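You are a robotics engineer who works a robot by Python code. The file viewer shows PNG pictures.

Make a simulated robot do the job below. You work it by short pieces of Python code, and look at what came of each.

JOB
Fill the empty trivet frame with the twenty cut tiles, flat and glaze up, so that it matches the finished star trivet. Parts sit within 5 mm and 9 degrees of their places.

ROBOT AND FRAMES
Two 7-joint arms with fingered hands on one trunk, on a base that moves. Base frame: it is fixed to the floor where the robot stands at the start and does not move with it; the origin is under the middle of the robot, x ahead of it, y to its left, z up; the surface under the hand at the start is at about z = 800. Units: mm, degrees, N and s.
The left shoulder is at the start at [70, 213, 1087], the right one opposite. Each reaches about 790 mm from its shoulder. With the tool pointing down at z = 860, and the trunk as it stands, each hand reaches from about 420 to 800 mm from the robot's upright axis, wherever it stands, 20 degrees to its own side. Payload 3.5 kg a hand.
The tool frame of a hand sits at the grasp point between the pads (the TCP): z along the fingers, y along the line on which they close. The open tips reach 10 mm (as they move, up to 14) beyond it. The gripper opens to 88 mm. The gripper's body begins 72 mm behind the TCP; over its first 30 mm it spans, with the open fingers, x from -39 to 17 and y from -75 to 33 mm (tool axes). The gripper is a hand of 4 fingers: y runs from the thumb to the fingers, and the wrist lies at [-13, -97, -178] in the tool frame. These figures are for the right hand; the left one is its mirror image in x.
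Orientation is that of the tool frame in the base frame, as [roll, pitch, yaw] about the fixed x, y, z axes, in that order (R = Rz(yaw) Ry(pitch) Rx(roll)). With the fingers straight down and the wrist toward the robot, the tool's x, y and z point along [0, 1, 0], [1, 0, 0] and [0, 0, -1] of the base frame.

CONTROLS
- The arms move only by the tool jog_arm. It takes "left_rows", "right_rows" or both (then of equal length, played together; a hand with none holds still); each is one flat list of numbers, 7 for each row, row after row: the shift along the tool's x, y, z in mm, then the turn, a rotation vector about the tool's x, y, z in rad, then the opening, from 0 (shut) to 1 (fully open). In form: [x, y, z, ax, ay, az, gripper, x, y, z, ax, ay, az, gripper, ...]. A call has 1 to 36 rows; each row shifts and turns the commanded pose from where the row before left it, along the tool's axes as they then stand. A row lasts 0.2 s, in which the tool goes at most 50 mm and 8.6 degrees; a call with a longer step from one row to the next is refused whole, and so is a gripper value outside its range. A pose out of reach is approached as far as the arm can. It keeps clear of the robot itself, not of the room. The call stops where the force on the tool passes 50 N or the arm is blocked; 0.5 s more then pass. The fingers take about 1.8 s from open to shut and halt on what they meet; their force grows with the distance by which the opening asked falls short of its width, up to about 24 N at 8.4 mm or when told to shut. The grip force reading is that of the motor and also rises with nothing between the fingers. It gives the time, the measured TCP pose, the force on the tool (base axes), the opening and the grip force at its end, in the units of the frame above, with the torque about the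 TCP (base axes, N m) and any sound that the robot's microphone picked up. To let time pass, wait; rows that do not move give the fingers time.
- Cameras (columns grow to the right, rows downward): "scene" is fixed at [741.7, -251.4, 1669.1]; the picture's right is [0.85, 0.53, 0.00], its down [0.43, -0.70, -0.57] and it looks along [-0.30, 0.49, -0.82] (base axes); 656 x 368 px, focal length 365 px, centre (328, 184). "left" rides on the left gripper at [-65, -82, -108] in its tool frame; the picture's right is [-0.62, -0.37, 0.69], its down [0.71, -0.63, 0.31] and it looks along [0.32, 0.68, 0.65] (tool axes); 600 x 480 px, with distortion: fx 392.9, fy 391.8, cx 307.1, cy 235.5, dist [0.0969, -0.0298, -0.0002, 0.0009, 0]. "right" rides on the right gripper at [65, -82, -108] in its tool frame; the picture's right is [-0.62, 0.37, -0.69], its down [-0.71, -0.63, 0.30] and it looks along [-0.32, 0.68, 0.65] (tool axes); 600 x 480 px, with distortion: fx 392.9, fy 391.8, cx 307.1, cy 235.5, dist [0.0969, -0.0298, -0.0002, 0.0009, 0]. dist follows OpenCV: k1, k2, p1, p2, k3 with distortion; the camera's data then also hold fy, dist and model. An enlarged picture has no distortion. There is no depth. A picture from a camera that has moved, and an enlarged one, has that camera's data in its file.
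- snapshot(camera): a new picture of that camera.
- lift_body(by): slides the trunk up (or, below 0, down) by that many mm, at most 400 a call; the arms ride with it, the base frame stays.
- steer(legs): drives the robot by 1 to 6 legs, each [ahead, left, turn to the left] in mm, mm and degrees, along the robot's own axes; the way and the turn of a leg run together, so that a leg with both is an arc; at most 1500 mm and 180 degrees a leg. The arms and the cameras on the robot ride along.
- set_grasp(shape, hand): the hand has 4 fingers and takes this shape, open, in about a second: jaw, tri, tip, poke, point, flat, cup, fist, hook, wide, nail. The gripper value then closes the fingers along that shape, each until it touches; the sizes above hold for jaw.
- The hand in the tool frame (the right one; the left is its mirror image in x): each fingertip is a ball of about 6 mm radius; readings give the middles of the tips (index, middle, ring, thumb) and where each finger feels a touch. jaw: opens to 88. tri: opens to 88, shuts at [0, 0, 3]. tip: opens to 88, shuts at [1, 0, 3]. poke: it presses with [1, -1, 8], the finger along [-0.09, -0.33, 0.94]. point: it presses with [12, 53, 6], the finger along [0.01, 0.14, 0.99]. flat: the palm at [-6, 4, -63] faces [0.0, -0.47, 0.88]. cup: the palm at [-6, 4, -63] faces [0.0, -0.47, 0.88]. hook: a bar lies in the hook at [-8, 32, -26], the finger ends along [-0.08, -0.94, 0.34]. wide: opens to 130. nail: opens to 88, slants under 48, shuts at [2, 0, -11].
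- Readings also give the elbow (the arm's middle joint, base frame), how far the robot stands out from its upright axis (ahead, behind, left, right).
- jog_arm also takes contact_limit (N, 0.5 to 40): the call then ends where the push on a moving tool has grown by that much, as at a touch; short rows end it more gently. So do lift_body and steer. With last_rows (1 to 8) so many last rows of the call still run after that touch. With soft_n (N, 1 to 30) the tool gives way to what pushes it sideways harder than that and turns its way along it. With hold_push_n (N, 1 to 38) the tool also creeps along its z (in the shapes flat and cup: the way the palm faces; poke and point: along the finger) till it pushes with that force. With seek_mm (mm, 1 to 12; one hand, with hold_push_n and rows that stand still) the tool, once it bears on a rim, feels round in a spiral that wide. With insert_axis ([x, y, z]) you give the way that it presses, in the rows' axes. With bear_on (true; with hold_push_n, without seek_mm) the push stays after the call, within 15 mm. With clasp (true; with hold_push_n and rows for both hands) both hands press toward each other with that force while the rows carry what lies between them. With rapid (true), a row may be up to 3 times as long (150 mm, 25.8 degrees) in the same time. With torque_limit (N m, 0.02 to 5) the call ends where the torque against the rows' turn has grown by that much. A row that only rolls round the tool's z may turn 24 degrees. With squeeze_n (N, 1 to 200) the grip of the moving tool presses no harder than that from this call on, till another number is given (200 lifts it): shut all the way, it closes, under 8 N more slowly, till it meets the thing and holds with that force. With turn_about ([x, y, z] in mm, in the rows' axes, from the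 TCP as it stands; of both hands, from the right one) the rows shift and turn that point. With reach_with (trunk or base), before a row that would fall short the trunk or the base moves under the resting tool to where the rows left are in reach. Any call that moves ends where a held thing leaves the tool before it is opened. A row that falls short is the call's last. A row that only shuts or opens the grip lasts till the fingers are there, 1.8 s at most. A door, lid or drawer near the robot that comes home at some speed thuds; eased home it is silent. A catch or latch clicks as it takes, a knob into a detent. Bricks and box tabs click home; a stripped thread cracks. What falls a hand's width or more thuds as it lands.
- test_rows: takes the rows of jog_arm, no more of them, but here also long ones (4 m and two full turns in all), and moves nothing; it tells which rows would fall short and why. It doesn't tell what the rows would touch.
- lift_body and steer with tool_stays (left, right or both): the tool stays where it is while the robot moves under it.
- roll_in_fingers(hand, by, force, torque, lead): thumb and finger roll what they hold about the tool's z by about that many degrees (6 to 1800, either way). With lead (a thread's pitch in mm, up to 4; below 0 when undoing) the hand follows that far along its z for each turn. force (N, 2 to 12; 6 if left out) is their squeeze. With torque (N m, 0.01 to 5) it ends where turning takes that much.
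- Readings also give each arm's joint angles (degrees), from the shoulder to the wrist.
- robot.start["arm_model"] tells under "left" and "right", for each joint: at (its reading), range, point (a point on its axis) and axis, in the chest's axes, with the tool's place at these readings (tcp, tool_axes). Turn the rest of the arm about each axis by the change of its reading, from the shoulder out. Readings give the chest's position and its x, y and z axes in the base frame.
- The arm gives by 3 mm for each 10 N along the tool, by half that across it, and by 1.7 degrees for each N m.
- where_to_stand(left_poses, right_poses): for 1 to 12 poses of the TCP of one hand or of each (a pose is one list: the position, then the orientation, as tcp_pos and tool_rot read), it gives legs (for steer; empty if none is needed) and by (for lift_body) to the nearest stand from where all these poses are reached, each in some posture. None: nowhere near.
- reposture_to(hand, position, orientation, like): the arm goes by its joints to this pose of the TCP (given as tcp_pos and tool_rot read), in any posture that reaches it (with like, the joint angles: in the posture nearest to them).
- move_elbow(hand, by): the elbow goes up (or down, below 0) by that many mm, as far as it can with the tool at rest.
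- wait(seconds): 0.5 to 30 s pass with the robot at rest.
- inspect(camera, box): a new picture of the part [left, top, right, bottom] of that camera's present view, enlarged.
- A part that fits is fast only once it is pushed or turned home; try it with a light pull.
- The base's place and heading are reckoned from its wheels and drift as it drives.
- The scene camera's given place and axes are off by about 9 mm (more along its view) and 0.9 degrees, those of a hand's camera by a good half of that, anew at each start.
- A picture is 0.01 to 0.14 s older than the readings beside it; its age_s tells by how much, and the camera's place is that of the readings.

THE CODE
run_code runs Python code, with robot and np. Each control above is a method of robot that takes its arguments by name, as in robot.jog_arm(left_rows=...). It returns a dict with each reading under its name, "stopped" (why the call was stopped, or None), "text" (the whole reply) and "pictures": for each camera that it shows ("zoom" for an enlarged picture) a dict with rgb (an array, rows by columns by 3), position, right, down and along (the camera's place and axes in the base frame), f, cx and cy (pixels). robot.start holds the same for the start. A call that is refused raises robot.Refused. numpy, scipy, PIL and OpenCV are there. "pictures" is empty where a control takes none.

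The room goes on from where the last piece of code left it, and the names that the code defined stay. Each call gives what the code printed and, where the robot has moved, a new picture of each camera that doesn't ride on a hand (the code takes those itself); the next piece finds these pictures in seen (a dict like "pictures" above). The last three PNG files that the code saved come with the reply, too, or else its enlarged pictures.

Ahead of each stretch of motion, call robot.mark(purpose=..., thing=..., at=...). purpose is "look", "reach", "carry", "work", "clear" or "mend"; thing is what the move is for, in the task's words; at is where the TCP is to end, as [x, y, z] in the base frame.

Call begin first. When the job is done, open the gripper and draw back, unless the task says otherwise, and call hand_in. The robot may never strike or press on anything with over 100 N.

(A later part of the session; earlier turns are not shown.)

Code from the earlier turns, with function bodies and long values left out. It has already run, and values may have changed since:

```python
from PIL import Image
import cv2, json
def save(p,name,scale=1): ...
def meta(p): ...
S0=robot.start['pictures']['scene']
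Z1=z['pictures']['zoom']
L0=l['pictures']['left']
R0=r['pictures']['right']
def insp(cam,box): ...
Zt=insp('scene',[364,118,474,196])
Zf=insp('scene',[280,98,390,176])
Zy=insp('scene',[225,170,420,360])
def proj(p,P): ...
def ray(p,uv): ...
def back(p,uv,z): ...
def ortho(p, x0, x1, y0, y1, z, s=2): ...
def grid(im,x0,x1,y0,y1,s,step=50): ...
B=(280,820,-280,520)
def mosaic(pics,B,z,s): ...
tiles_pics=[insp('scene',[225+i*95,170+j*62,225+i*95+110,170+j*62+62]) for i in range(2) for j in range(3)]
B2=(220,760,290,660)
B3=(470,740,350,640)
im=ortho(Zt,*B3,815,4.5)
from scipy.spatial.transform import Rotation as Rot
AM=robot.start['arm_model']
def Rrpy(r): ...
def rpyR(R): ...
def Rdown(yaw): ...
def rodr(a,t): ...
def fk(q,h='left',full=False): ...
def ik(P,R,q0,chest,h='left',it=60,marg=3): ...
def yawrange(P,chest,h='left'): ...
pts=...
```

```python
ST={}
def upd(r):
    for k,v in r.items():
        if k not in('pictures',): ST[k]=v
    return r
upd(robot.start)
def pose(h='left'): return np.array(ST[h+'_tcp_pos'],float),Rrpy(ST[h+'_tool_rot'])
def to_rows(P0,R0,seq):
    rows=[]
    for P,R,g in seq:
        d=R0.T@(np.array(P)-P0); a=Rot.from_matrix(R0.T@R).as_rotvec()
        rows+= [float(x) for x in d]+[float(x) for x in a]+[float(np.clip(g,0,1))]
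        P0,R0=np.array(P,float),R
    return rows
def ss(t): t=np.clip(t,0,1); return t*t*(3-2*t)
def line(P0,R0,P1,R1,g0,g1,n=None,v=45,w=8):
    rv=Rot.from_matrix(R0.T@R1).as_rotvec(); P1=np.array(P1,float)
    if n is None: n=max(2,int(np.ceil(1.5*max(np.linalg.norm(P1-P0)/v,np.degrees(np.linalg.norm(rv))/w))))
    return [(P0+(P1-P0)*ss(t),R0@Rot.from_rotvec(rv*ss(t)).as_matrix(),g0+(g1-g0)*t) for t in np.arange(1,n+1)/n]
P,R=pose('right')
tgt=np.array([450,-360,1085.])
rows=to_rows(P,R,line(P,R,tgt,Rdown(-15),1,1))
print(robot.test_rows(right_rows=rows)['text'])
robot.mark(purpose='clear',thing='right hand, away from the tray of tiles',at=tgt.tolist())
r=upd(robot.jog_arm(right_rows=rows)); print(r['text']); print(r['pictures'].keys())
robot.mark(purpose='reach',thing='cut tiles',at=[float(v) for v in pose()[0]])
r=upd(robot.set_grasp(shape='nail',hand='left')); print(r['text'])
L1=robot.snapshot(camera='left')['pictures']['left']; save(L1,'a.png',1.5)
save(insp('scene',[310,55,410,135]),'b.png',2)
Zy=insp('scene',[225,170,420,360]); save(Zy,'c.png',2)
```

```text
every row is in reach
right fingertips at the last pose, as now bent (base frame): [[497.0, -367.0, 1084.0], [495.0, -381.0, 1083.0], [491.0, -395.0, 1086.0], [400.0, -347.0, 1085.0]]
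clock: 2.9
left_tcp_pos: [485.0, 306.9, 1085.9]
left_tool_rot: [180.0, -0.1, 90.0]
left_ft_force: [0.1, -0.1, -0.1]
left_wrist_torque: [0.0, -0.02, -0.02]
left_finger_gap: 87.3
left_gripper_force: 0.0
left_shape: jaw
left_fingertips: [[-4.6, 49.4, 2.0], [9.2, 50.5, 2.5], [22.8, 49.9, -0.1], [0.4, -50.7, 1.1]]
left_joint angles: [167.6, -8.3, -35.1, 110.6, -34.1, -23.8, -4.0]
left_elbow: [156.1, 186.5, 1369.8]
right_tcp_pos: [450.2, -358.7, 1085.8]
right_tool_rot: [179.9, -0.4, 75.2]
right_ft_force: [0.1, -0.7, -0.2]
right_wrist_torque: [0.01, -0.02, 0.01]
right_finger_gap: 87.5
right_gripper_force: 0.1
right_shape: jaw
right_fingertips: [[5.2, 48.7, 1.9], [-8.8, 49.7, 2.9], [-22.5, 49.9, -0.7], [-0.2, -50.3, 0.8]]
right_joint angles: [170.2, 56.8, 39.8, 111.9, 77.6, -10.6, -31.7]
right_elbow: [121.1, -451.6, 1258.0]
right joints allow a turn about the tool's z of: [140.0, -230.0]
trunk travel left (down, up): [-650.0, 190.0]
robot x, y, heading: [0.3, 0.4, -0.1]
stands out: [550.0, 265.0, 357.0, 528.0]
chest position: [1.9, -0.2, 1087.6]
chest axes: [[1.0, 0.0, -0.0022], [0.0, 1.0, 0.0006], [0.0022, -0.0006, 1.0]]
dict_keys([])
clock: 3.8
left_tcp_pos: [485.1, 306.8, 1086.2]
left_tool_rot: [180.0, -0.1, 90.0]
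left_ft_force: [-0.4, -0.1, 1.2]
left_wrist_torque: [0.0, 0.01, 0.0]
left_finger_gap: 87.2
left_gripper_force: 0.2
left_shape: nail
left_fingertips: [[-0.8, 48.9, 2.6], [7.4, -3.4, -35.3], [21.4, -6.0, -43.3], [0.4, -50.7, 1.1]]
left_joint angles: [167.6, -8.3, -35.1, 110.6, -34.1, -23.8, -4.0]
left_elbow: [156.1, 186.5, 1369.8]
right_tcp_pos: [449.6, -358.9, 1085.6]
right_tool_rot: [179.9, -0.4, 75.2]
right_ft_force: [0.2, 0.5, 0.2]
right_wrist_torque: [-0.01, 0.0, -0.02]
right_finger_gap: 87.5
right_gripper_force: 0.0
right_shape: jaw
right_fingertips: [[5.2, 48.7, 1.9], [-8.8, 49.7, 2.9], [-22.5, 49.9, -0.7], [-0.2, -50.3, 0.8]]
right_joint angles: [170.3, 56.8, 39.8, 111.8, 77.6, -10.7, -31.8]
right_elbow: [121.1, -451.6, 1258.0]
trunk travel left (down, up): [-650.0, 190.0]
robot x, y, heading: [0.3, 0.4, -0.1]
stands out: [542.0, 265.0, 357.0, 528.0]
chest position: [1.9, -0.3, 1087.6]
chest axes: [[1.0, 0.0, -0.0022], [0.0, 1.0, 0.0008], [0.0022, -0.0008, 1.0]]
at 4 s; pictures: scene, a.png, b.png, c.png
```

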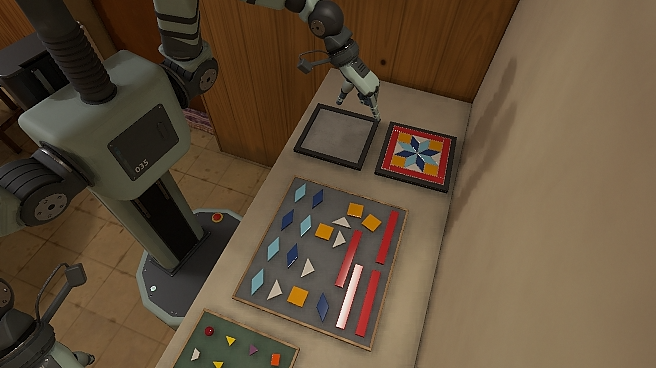

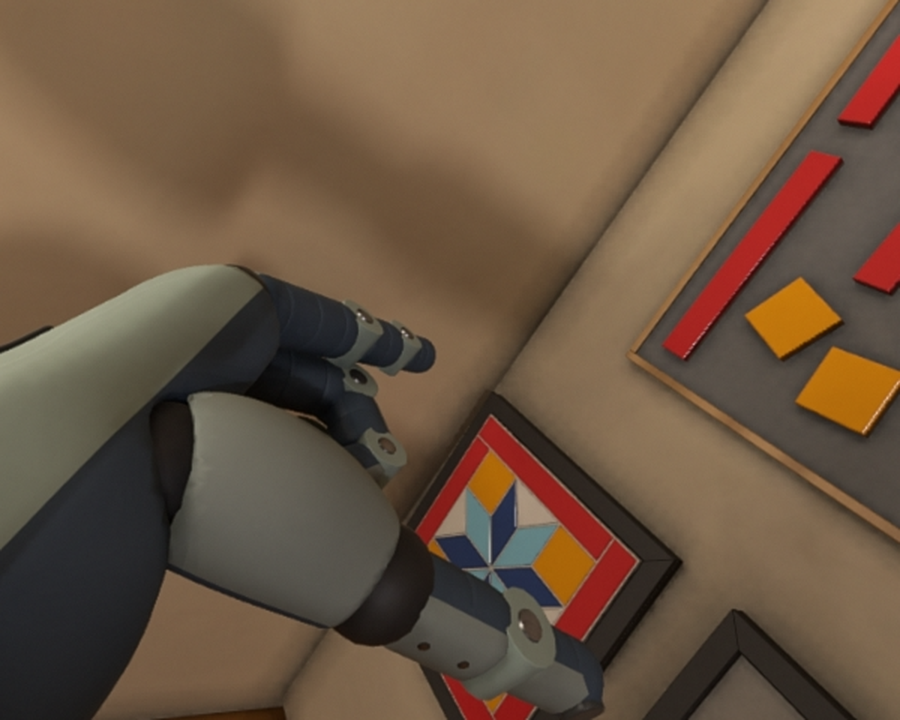

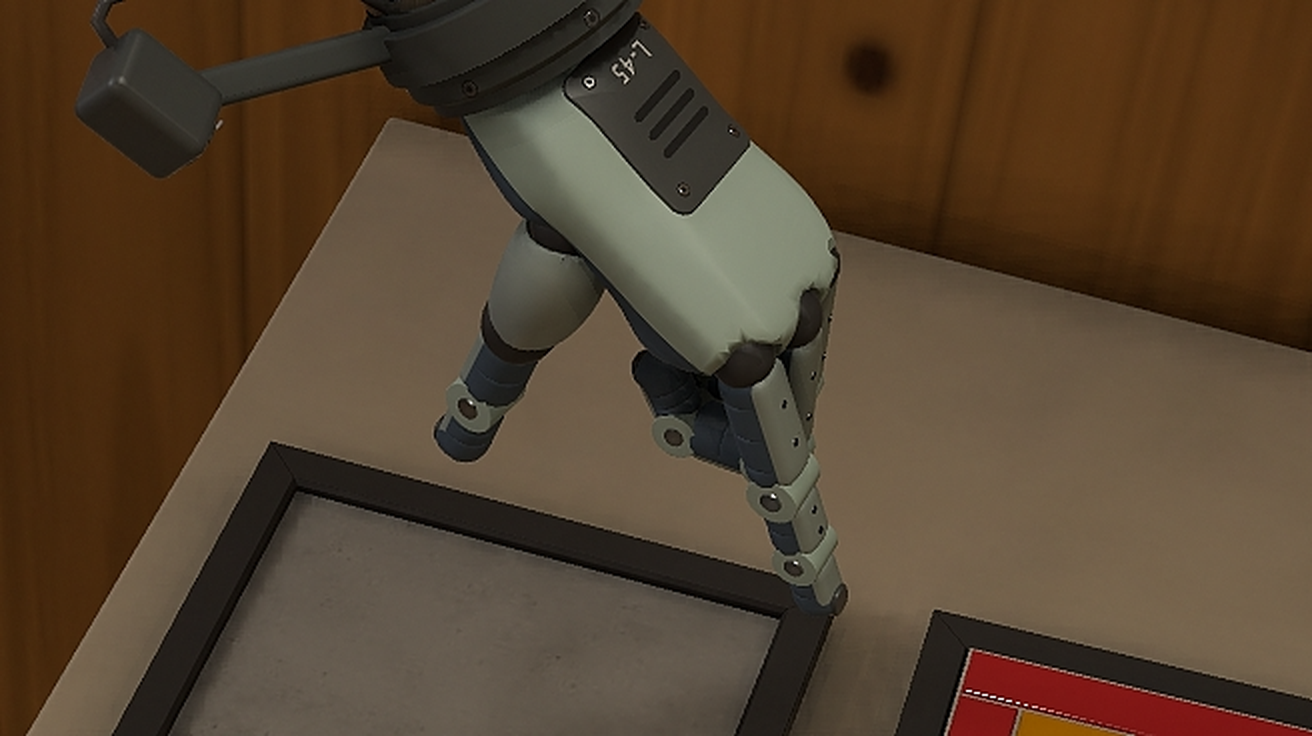

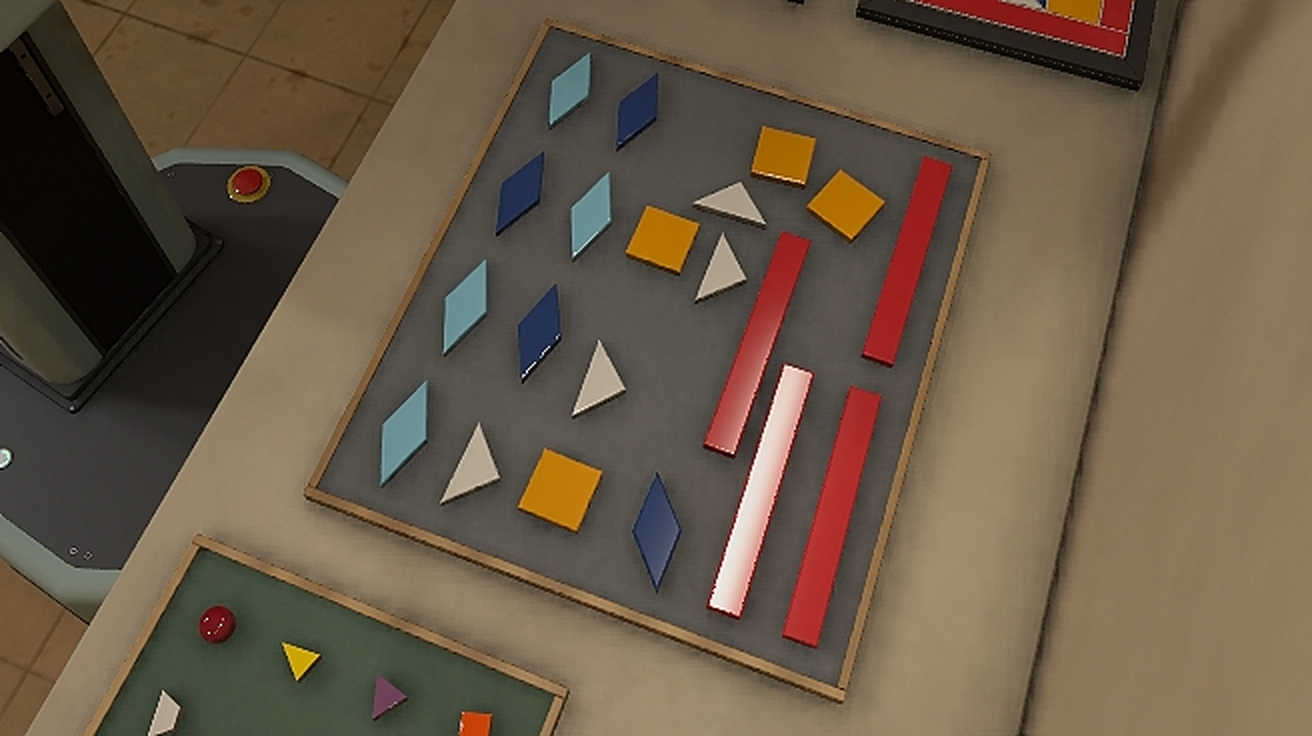

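```python
def scene_at(P,w=109.4):
    u,v=proj(S0,P); h=w*368/656
    l=float(np.clip(u-w/2,0,656-w)); t=float(np.clip(v-h/2,0,368-h))
    return insp('scene',[l,t,l+w,t+h])
TP=[]
for i in range(2):
    for j in range(4):
        l=228+i*80; t=170+j*42
        TP.append(insp('scene',[l,t,l+110,t+61]))
print([ (p['f'],p['cx'],p['cy']) for p in TP])
save(TP[2],'a.png',2); save(TP[4],'b.png',2)
pl=robot.inspect(camera='left',box=[420,170,600,314])['pictures']['zoom']; print(meta(pl),pl['rgb'].shape); save(pl,'c.png',2)
```

```text
[(2177.4, 596.4, 85.6), (2177.4, 596.4, -164.9), (2177.4, 596.4, -415.3), (2177.4, 596.4, -665.8), (2177.4, 119.3, 85.6), (2177.4, 119.3, -164.9), (2177.4, 119.3, -415.3), (2177.4, 119.3, -665.8)]
{'position': array([ 403.5,  241.1, 1194.3]), 'right': array([-0.3701, -0.6195, -0.6923]), 'down': array([-0.6309,  0.7147, -0.3023]), 'along': array([ 0.682 ,  0.3248, -0.6552]), 'f': 1317.1, 'cx': -357.5, 'cy': 217.7, 'age_s': 0.031} (479, 600, 3)
at 4 s; pictures: a.png, b.png, c.png
```

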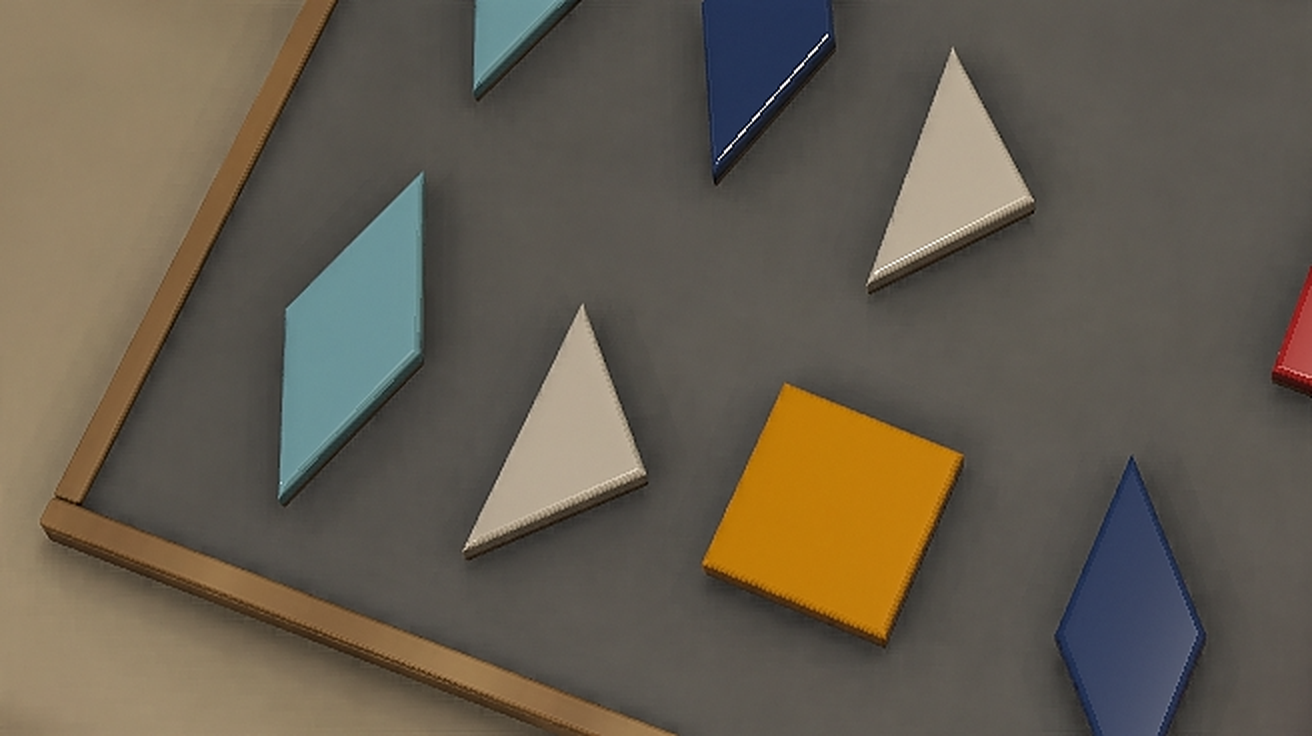

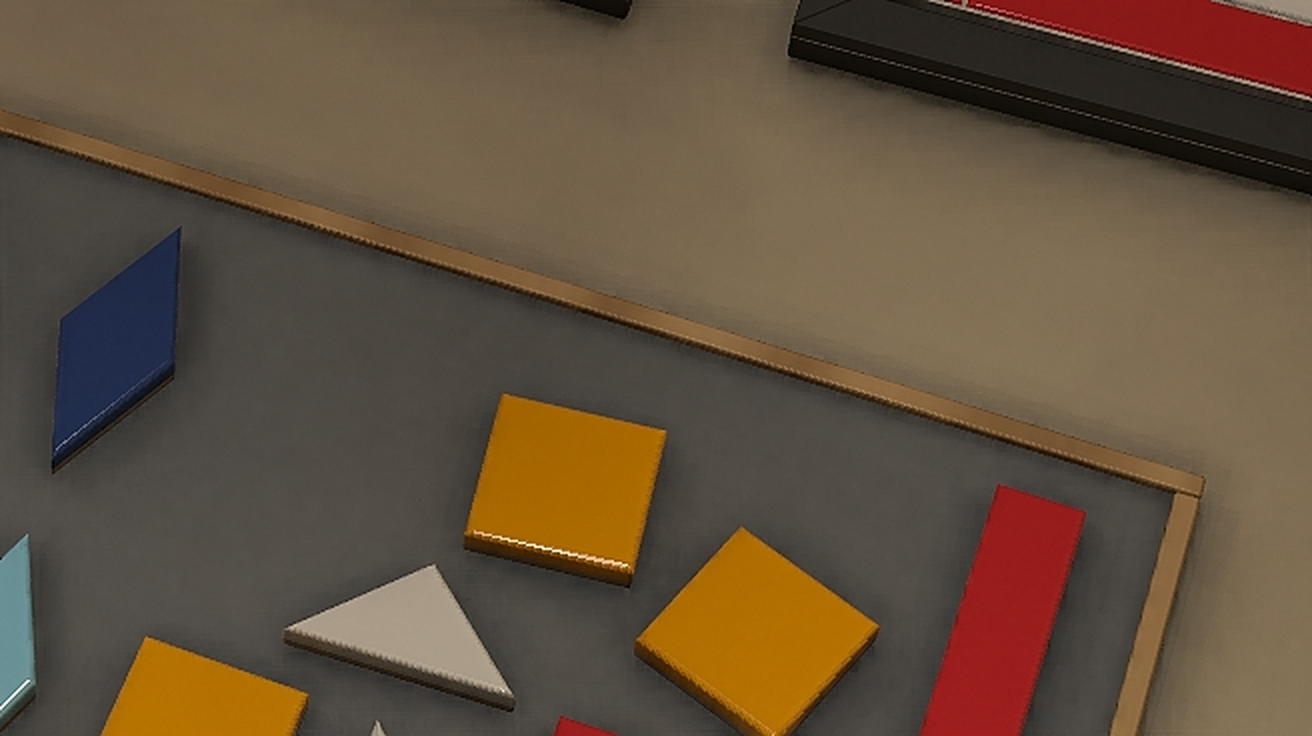

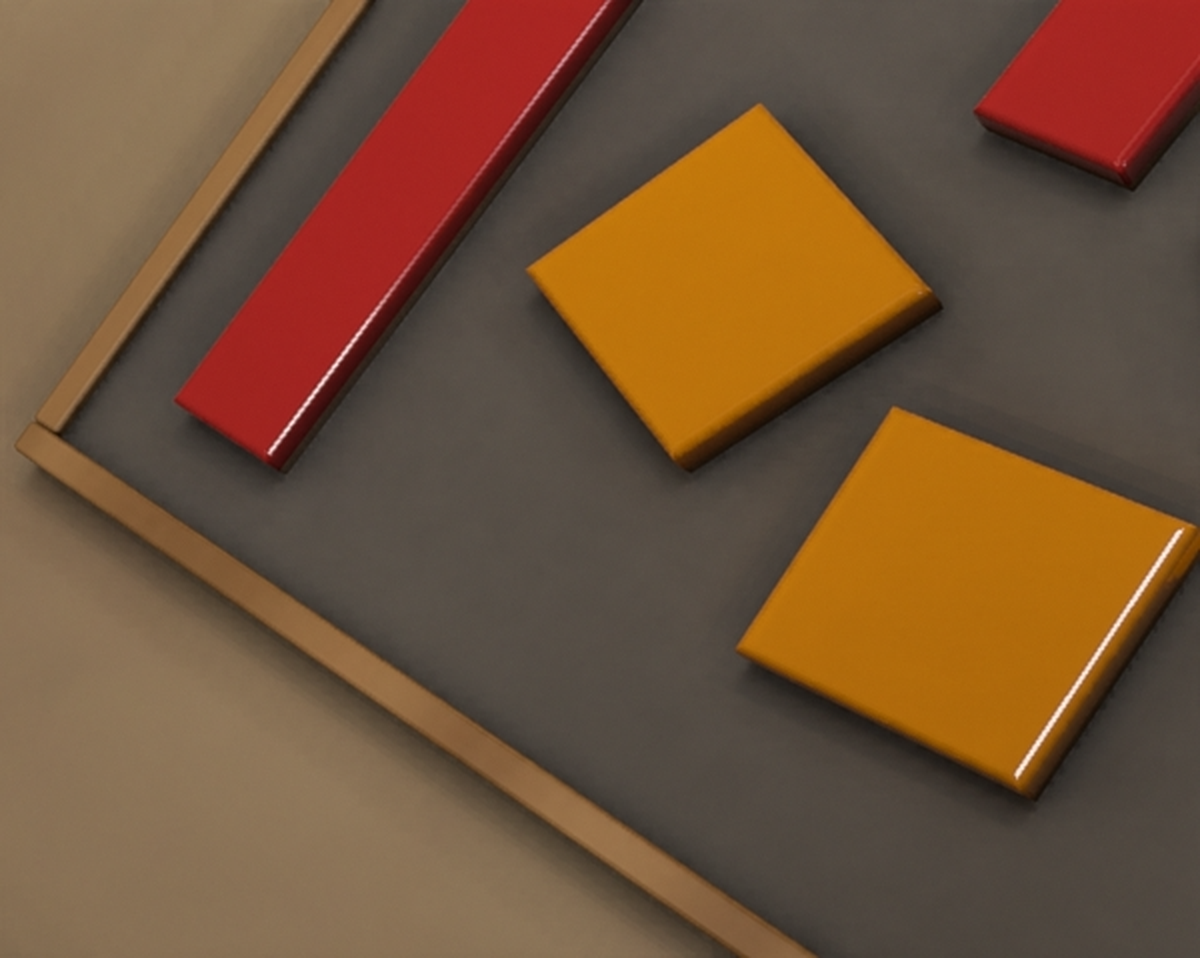

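```python
pa=robot.inspect(camera='left',box=[210,190,310,270])['pictures']['zoom']
pb=robot.inspect(camera='left',box=[320,390,432,480])['pictures']['zoom']
Image.fromarray(np.hstack([np.clip(pa['rgb'][:478]*1.8,0,255),np.clip(pb['rgb'][:478]*1.8,0,255)]).astype(np.uint8)).save('a.png')
pc=robot.inspect(camera='left',box=[420,380,545,480])['pictures']['zoom']
pd=robot.inspect(camera='left',box=[370,330,470,410])['pictures']['zoom']
Image.fromarray(np.hstack([np.clip(pc['rgb'][:478]*1.8,0,255),np.clip(pd['rgb'][:478]*1.8,0,255)]).astype(np.uint8)).save('b.png')
pe=insp('scene',[325,75,395,125]); Image.fromarray(np.clip(pe['rgb']*1.8,0,255).astype(np.uint8)).resize((1312,736),Image.LANCZOS).save('c.png')
```

```text
at 4 s; pictures: a.png, b.png, c.png
```

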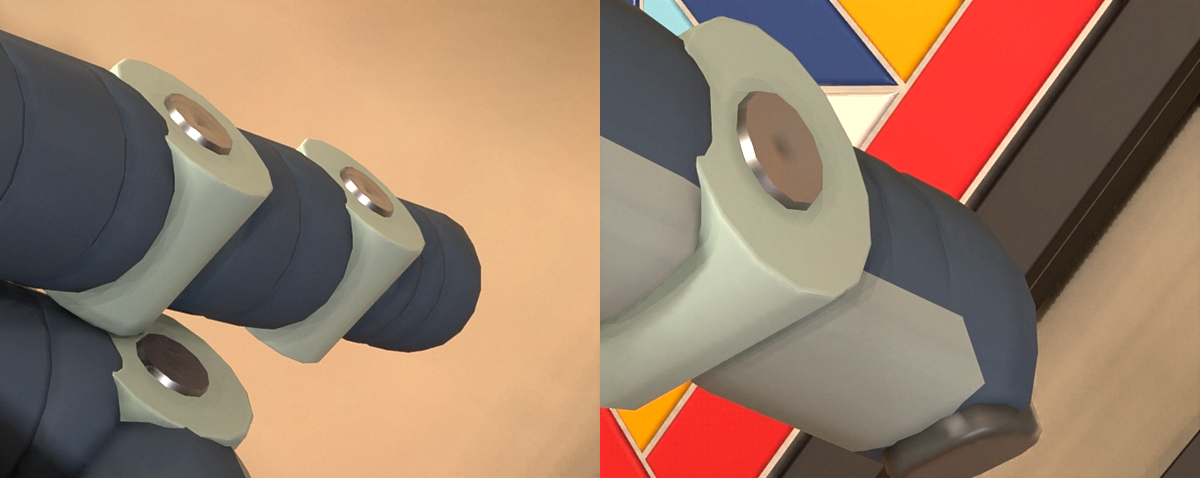

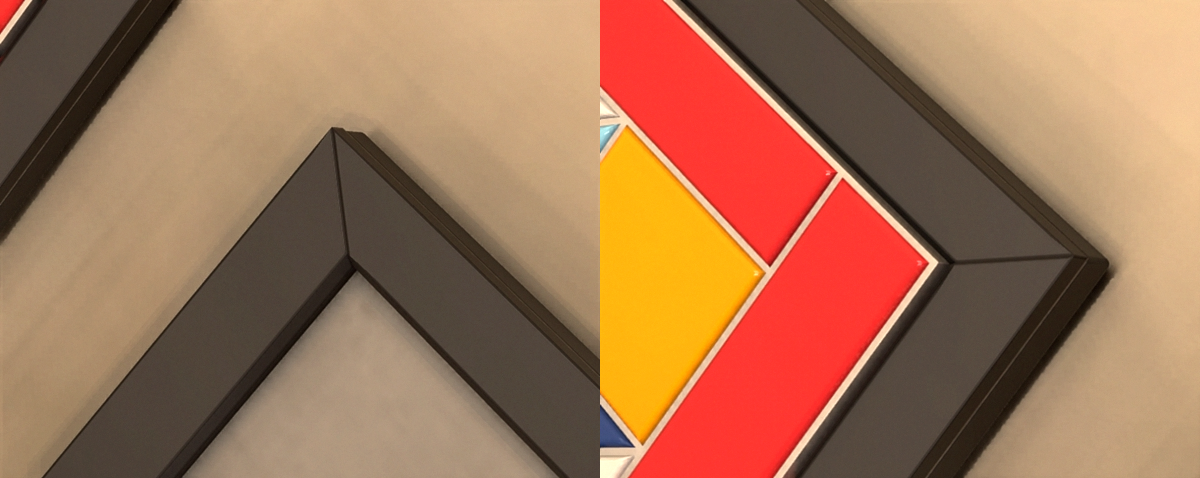

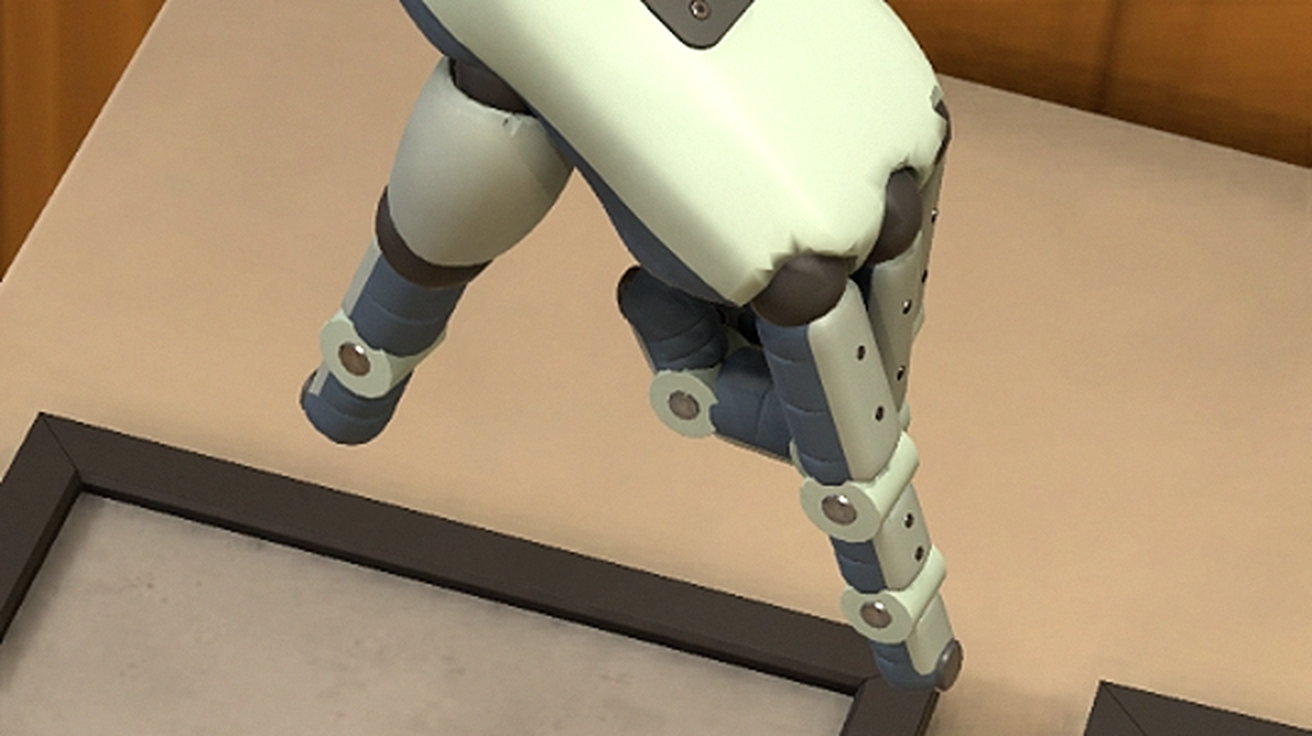

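```python
B=(310,750,-150,320); s=3
def mosaic2(pics,B,z,s):
    out=None;best=None
    for p in pics:
        im=ortho(p,*B,z,s)
        m=(im.sum(-1)>0).astype(np.uint8); d=cv2.distanceTransform(np.pad(m,1),cv2.DIST_L2,3)[1:-1,1:-1]
        if out is None: out=im;best=d
        else:
            k=d>best; out[k]=im[k]; best=np.maximum(best,d)
    return out
im=mosaic2(TP,B,810,s)
Image.fromarray(grid(im,*B,s)).save('a.png')
f=im.astype(float); lab=cv2.cvtColor(im,cv2.COLOR_RGB2LAB).astype(float)
ch=np.hypot(lab[...,1]-129,lab[...,2]-131)
m=((ch>14)|(lab[...,0]>150)).astype(np.uint8)
m=cv2.morphologyEx(m,cv2.MORPH_OPEN,np.ones((3,3)))
n,lb,st,ce=cv2.connectedComponentsWithStats(m)
blobs=[]
for i in range(1,n):
    A=st[i,4]/s/s
    if 500<A<4000:
        rr,cc=np.nonzero(lb==i); X=B[1]-(rr+.5)/s; Y=B[3]-(cc+.5)/s
        pts_=np.c_[X,Y].astype(np.float32); hull=cv2.convexHull(pts_)[:,0]
        if cv2.contourArea(hull)>1.3*A: continue
        col=np.median(im[rr,cc],0); C=np.cov(pts_.T); w,v=np.linalg.eigh(C)
        blobs.append(dict(c=pts_.mean(0),A=A,col=col,hull=hull,pts=pts_))
        print(len(blobs)-1,pts_.mean(0).round(1),round(A),col,np.sqrt(12*w).round(1),round(np.degrees(np.arctan2(v[1,1],v[0,1])),1))
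```

```text
0 [682.4  23.6] 3431 [177.  46.  44.] [ 21.5 159.7] 103.6
1 [644.3 200.4] 3448 [157.  31.  30.] [ 21.4 160.8] 101.7
2 [638.   14.3] 3448 [231. 196. 184.] [ 21.5 159.9] 103.0
3 [597.8 -43.3] 1038 [57. 67. 95.] [20.7 50.1] 122.0
4 [588.5  95.6] 3455 [163.  53.  49.] [ 21.5 160.4] 101.6
5 [589.6 212.5] 1670 [177. 111.   1.] [40.2 41.5] 94.6
6 [542.1 124.9] 681 [175. 161. 141.] [21.3 36.9] 100.9
7 [534. 224.] 1674 [167. 104.   0.] [39.8 42. ] 112.8
8 [534.8 -53.9] 1627 [191. 123.   9.] [40.1 40.6] 115.5
9 [522.7 173.3] 666 [169. 156. 136.] [21.  36.6] -167.2
10 [515.8  17. ] 686 [182. 168. 148.] [21.7 36.6] 105.9
11 [496.6 123.6] 1670 [181. 114.   2.] [40.1 41.6] 108.6
12 [481.  -70.6] 695 [181. 167. 147.] [21.5 37.3] 100.8
13 [463.2  25.3] 993 [36. 51. 84.] [20.4 49.2] 105.3
14 [444.1 114.1] 955 [104. 144. 148.] [19.8 48.3] 102.7
15 [430.9 -75.1] 990 [107. 146. 150.] [20.2 49. ] 104.2
16 [425.4 202.5] 1036 [32. 43. 73.] [20.7 49.9] 98.3
17 [411.8  14. ] 986 [105. 145. 149.] [20.2 48.9] 103.6
18 [392.8 102.9] 1058 [33. 46. 78.] [21.  50.4] 98.4
19 [373.3 191.9] 912 [ 93. 128. 131.] [19.5 46.9] 98.7
at 4 s; pictures: a.png
```

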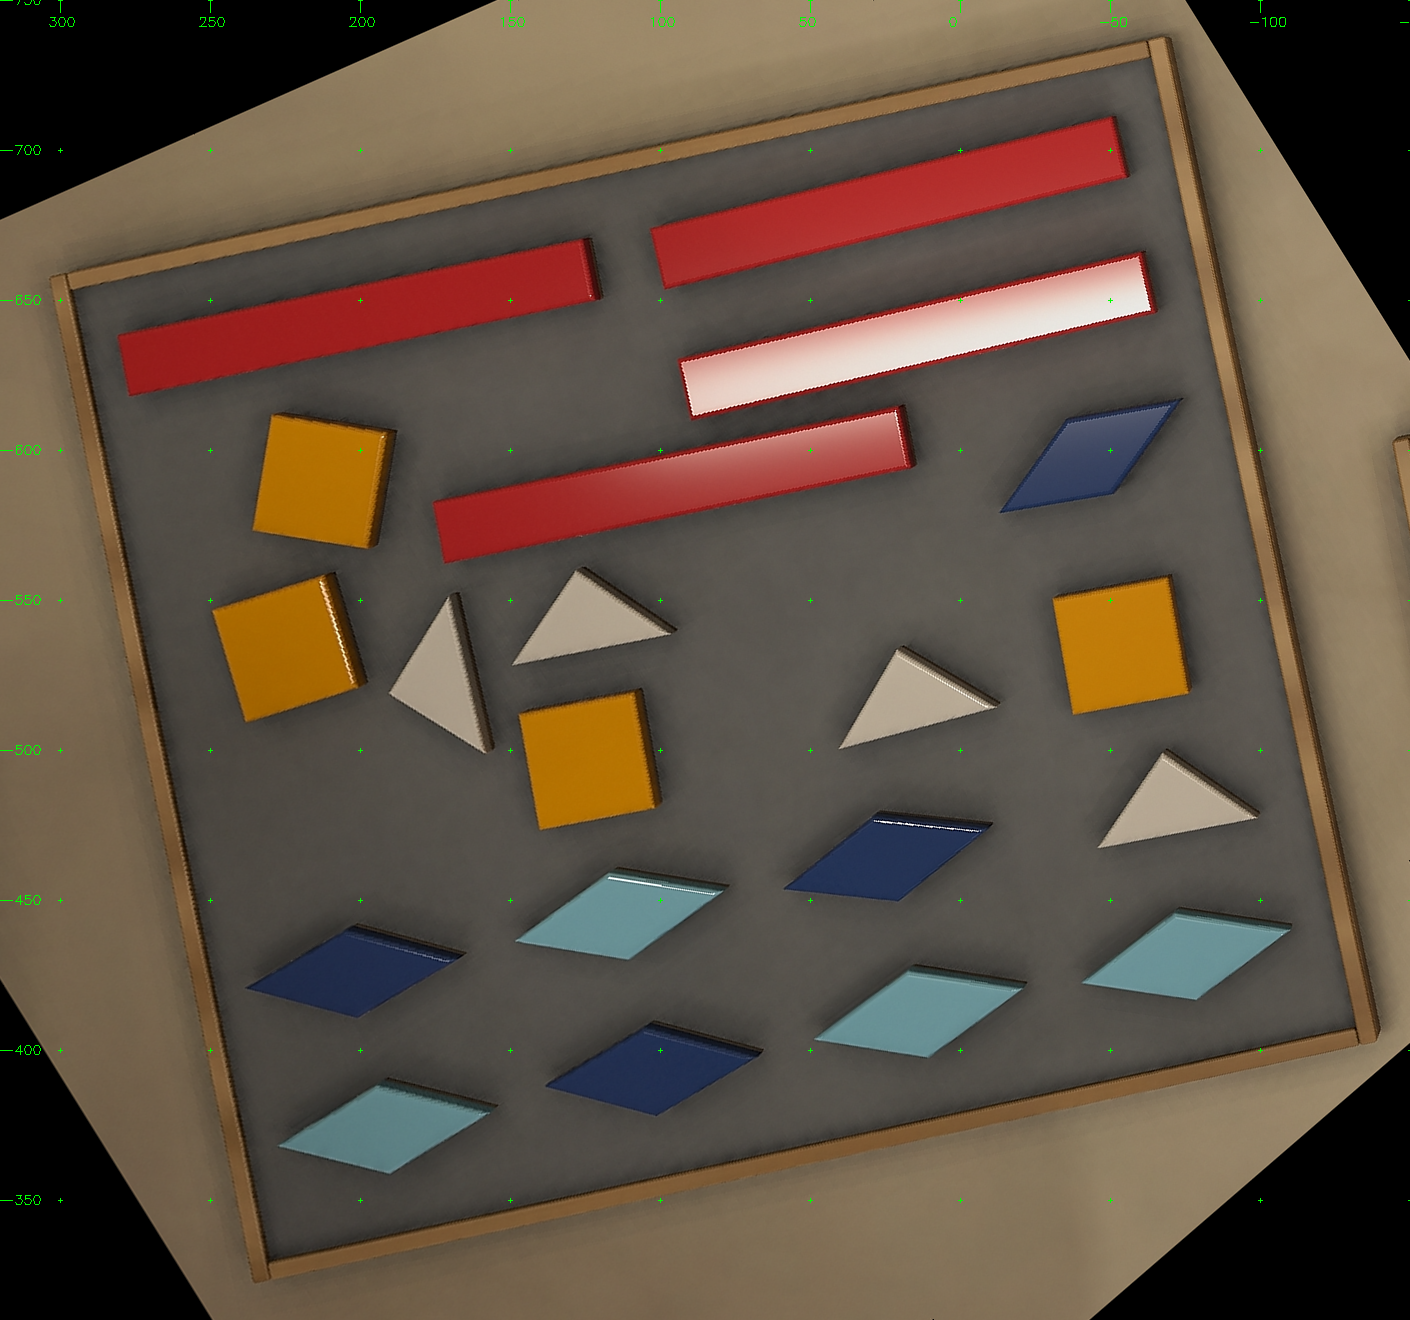

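```python
def gam(p,g=0.6,k=1.0): return np.clip(255*k*(p['rgb']/255.)**g,0,255).astype(np.uint8)
pa=robot.inspect(camera='left',box=[490,175,590,255])['pictures']['zoom']
Image.fromarray(gam(pa)).resize((1500,1200),Image.BICUBIC).save('a.png')
pb=robot.inspect(camera='left',box=[290,280,390,360])['pictures']['zoom']
Image.fromarray(gam(pb)).resize((1200,960),Image.BICUBIC).save('b.png')
```

```text
at 4 s; pictures: a.png, b.png
```

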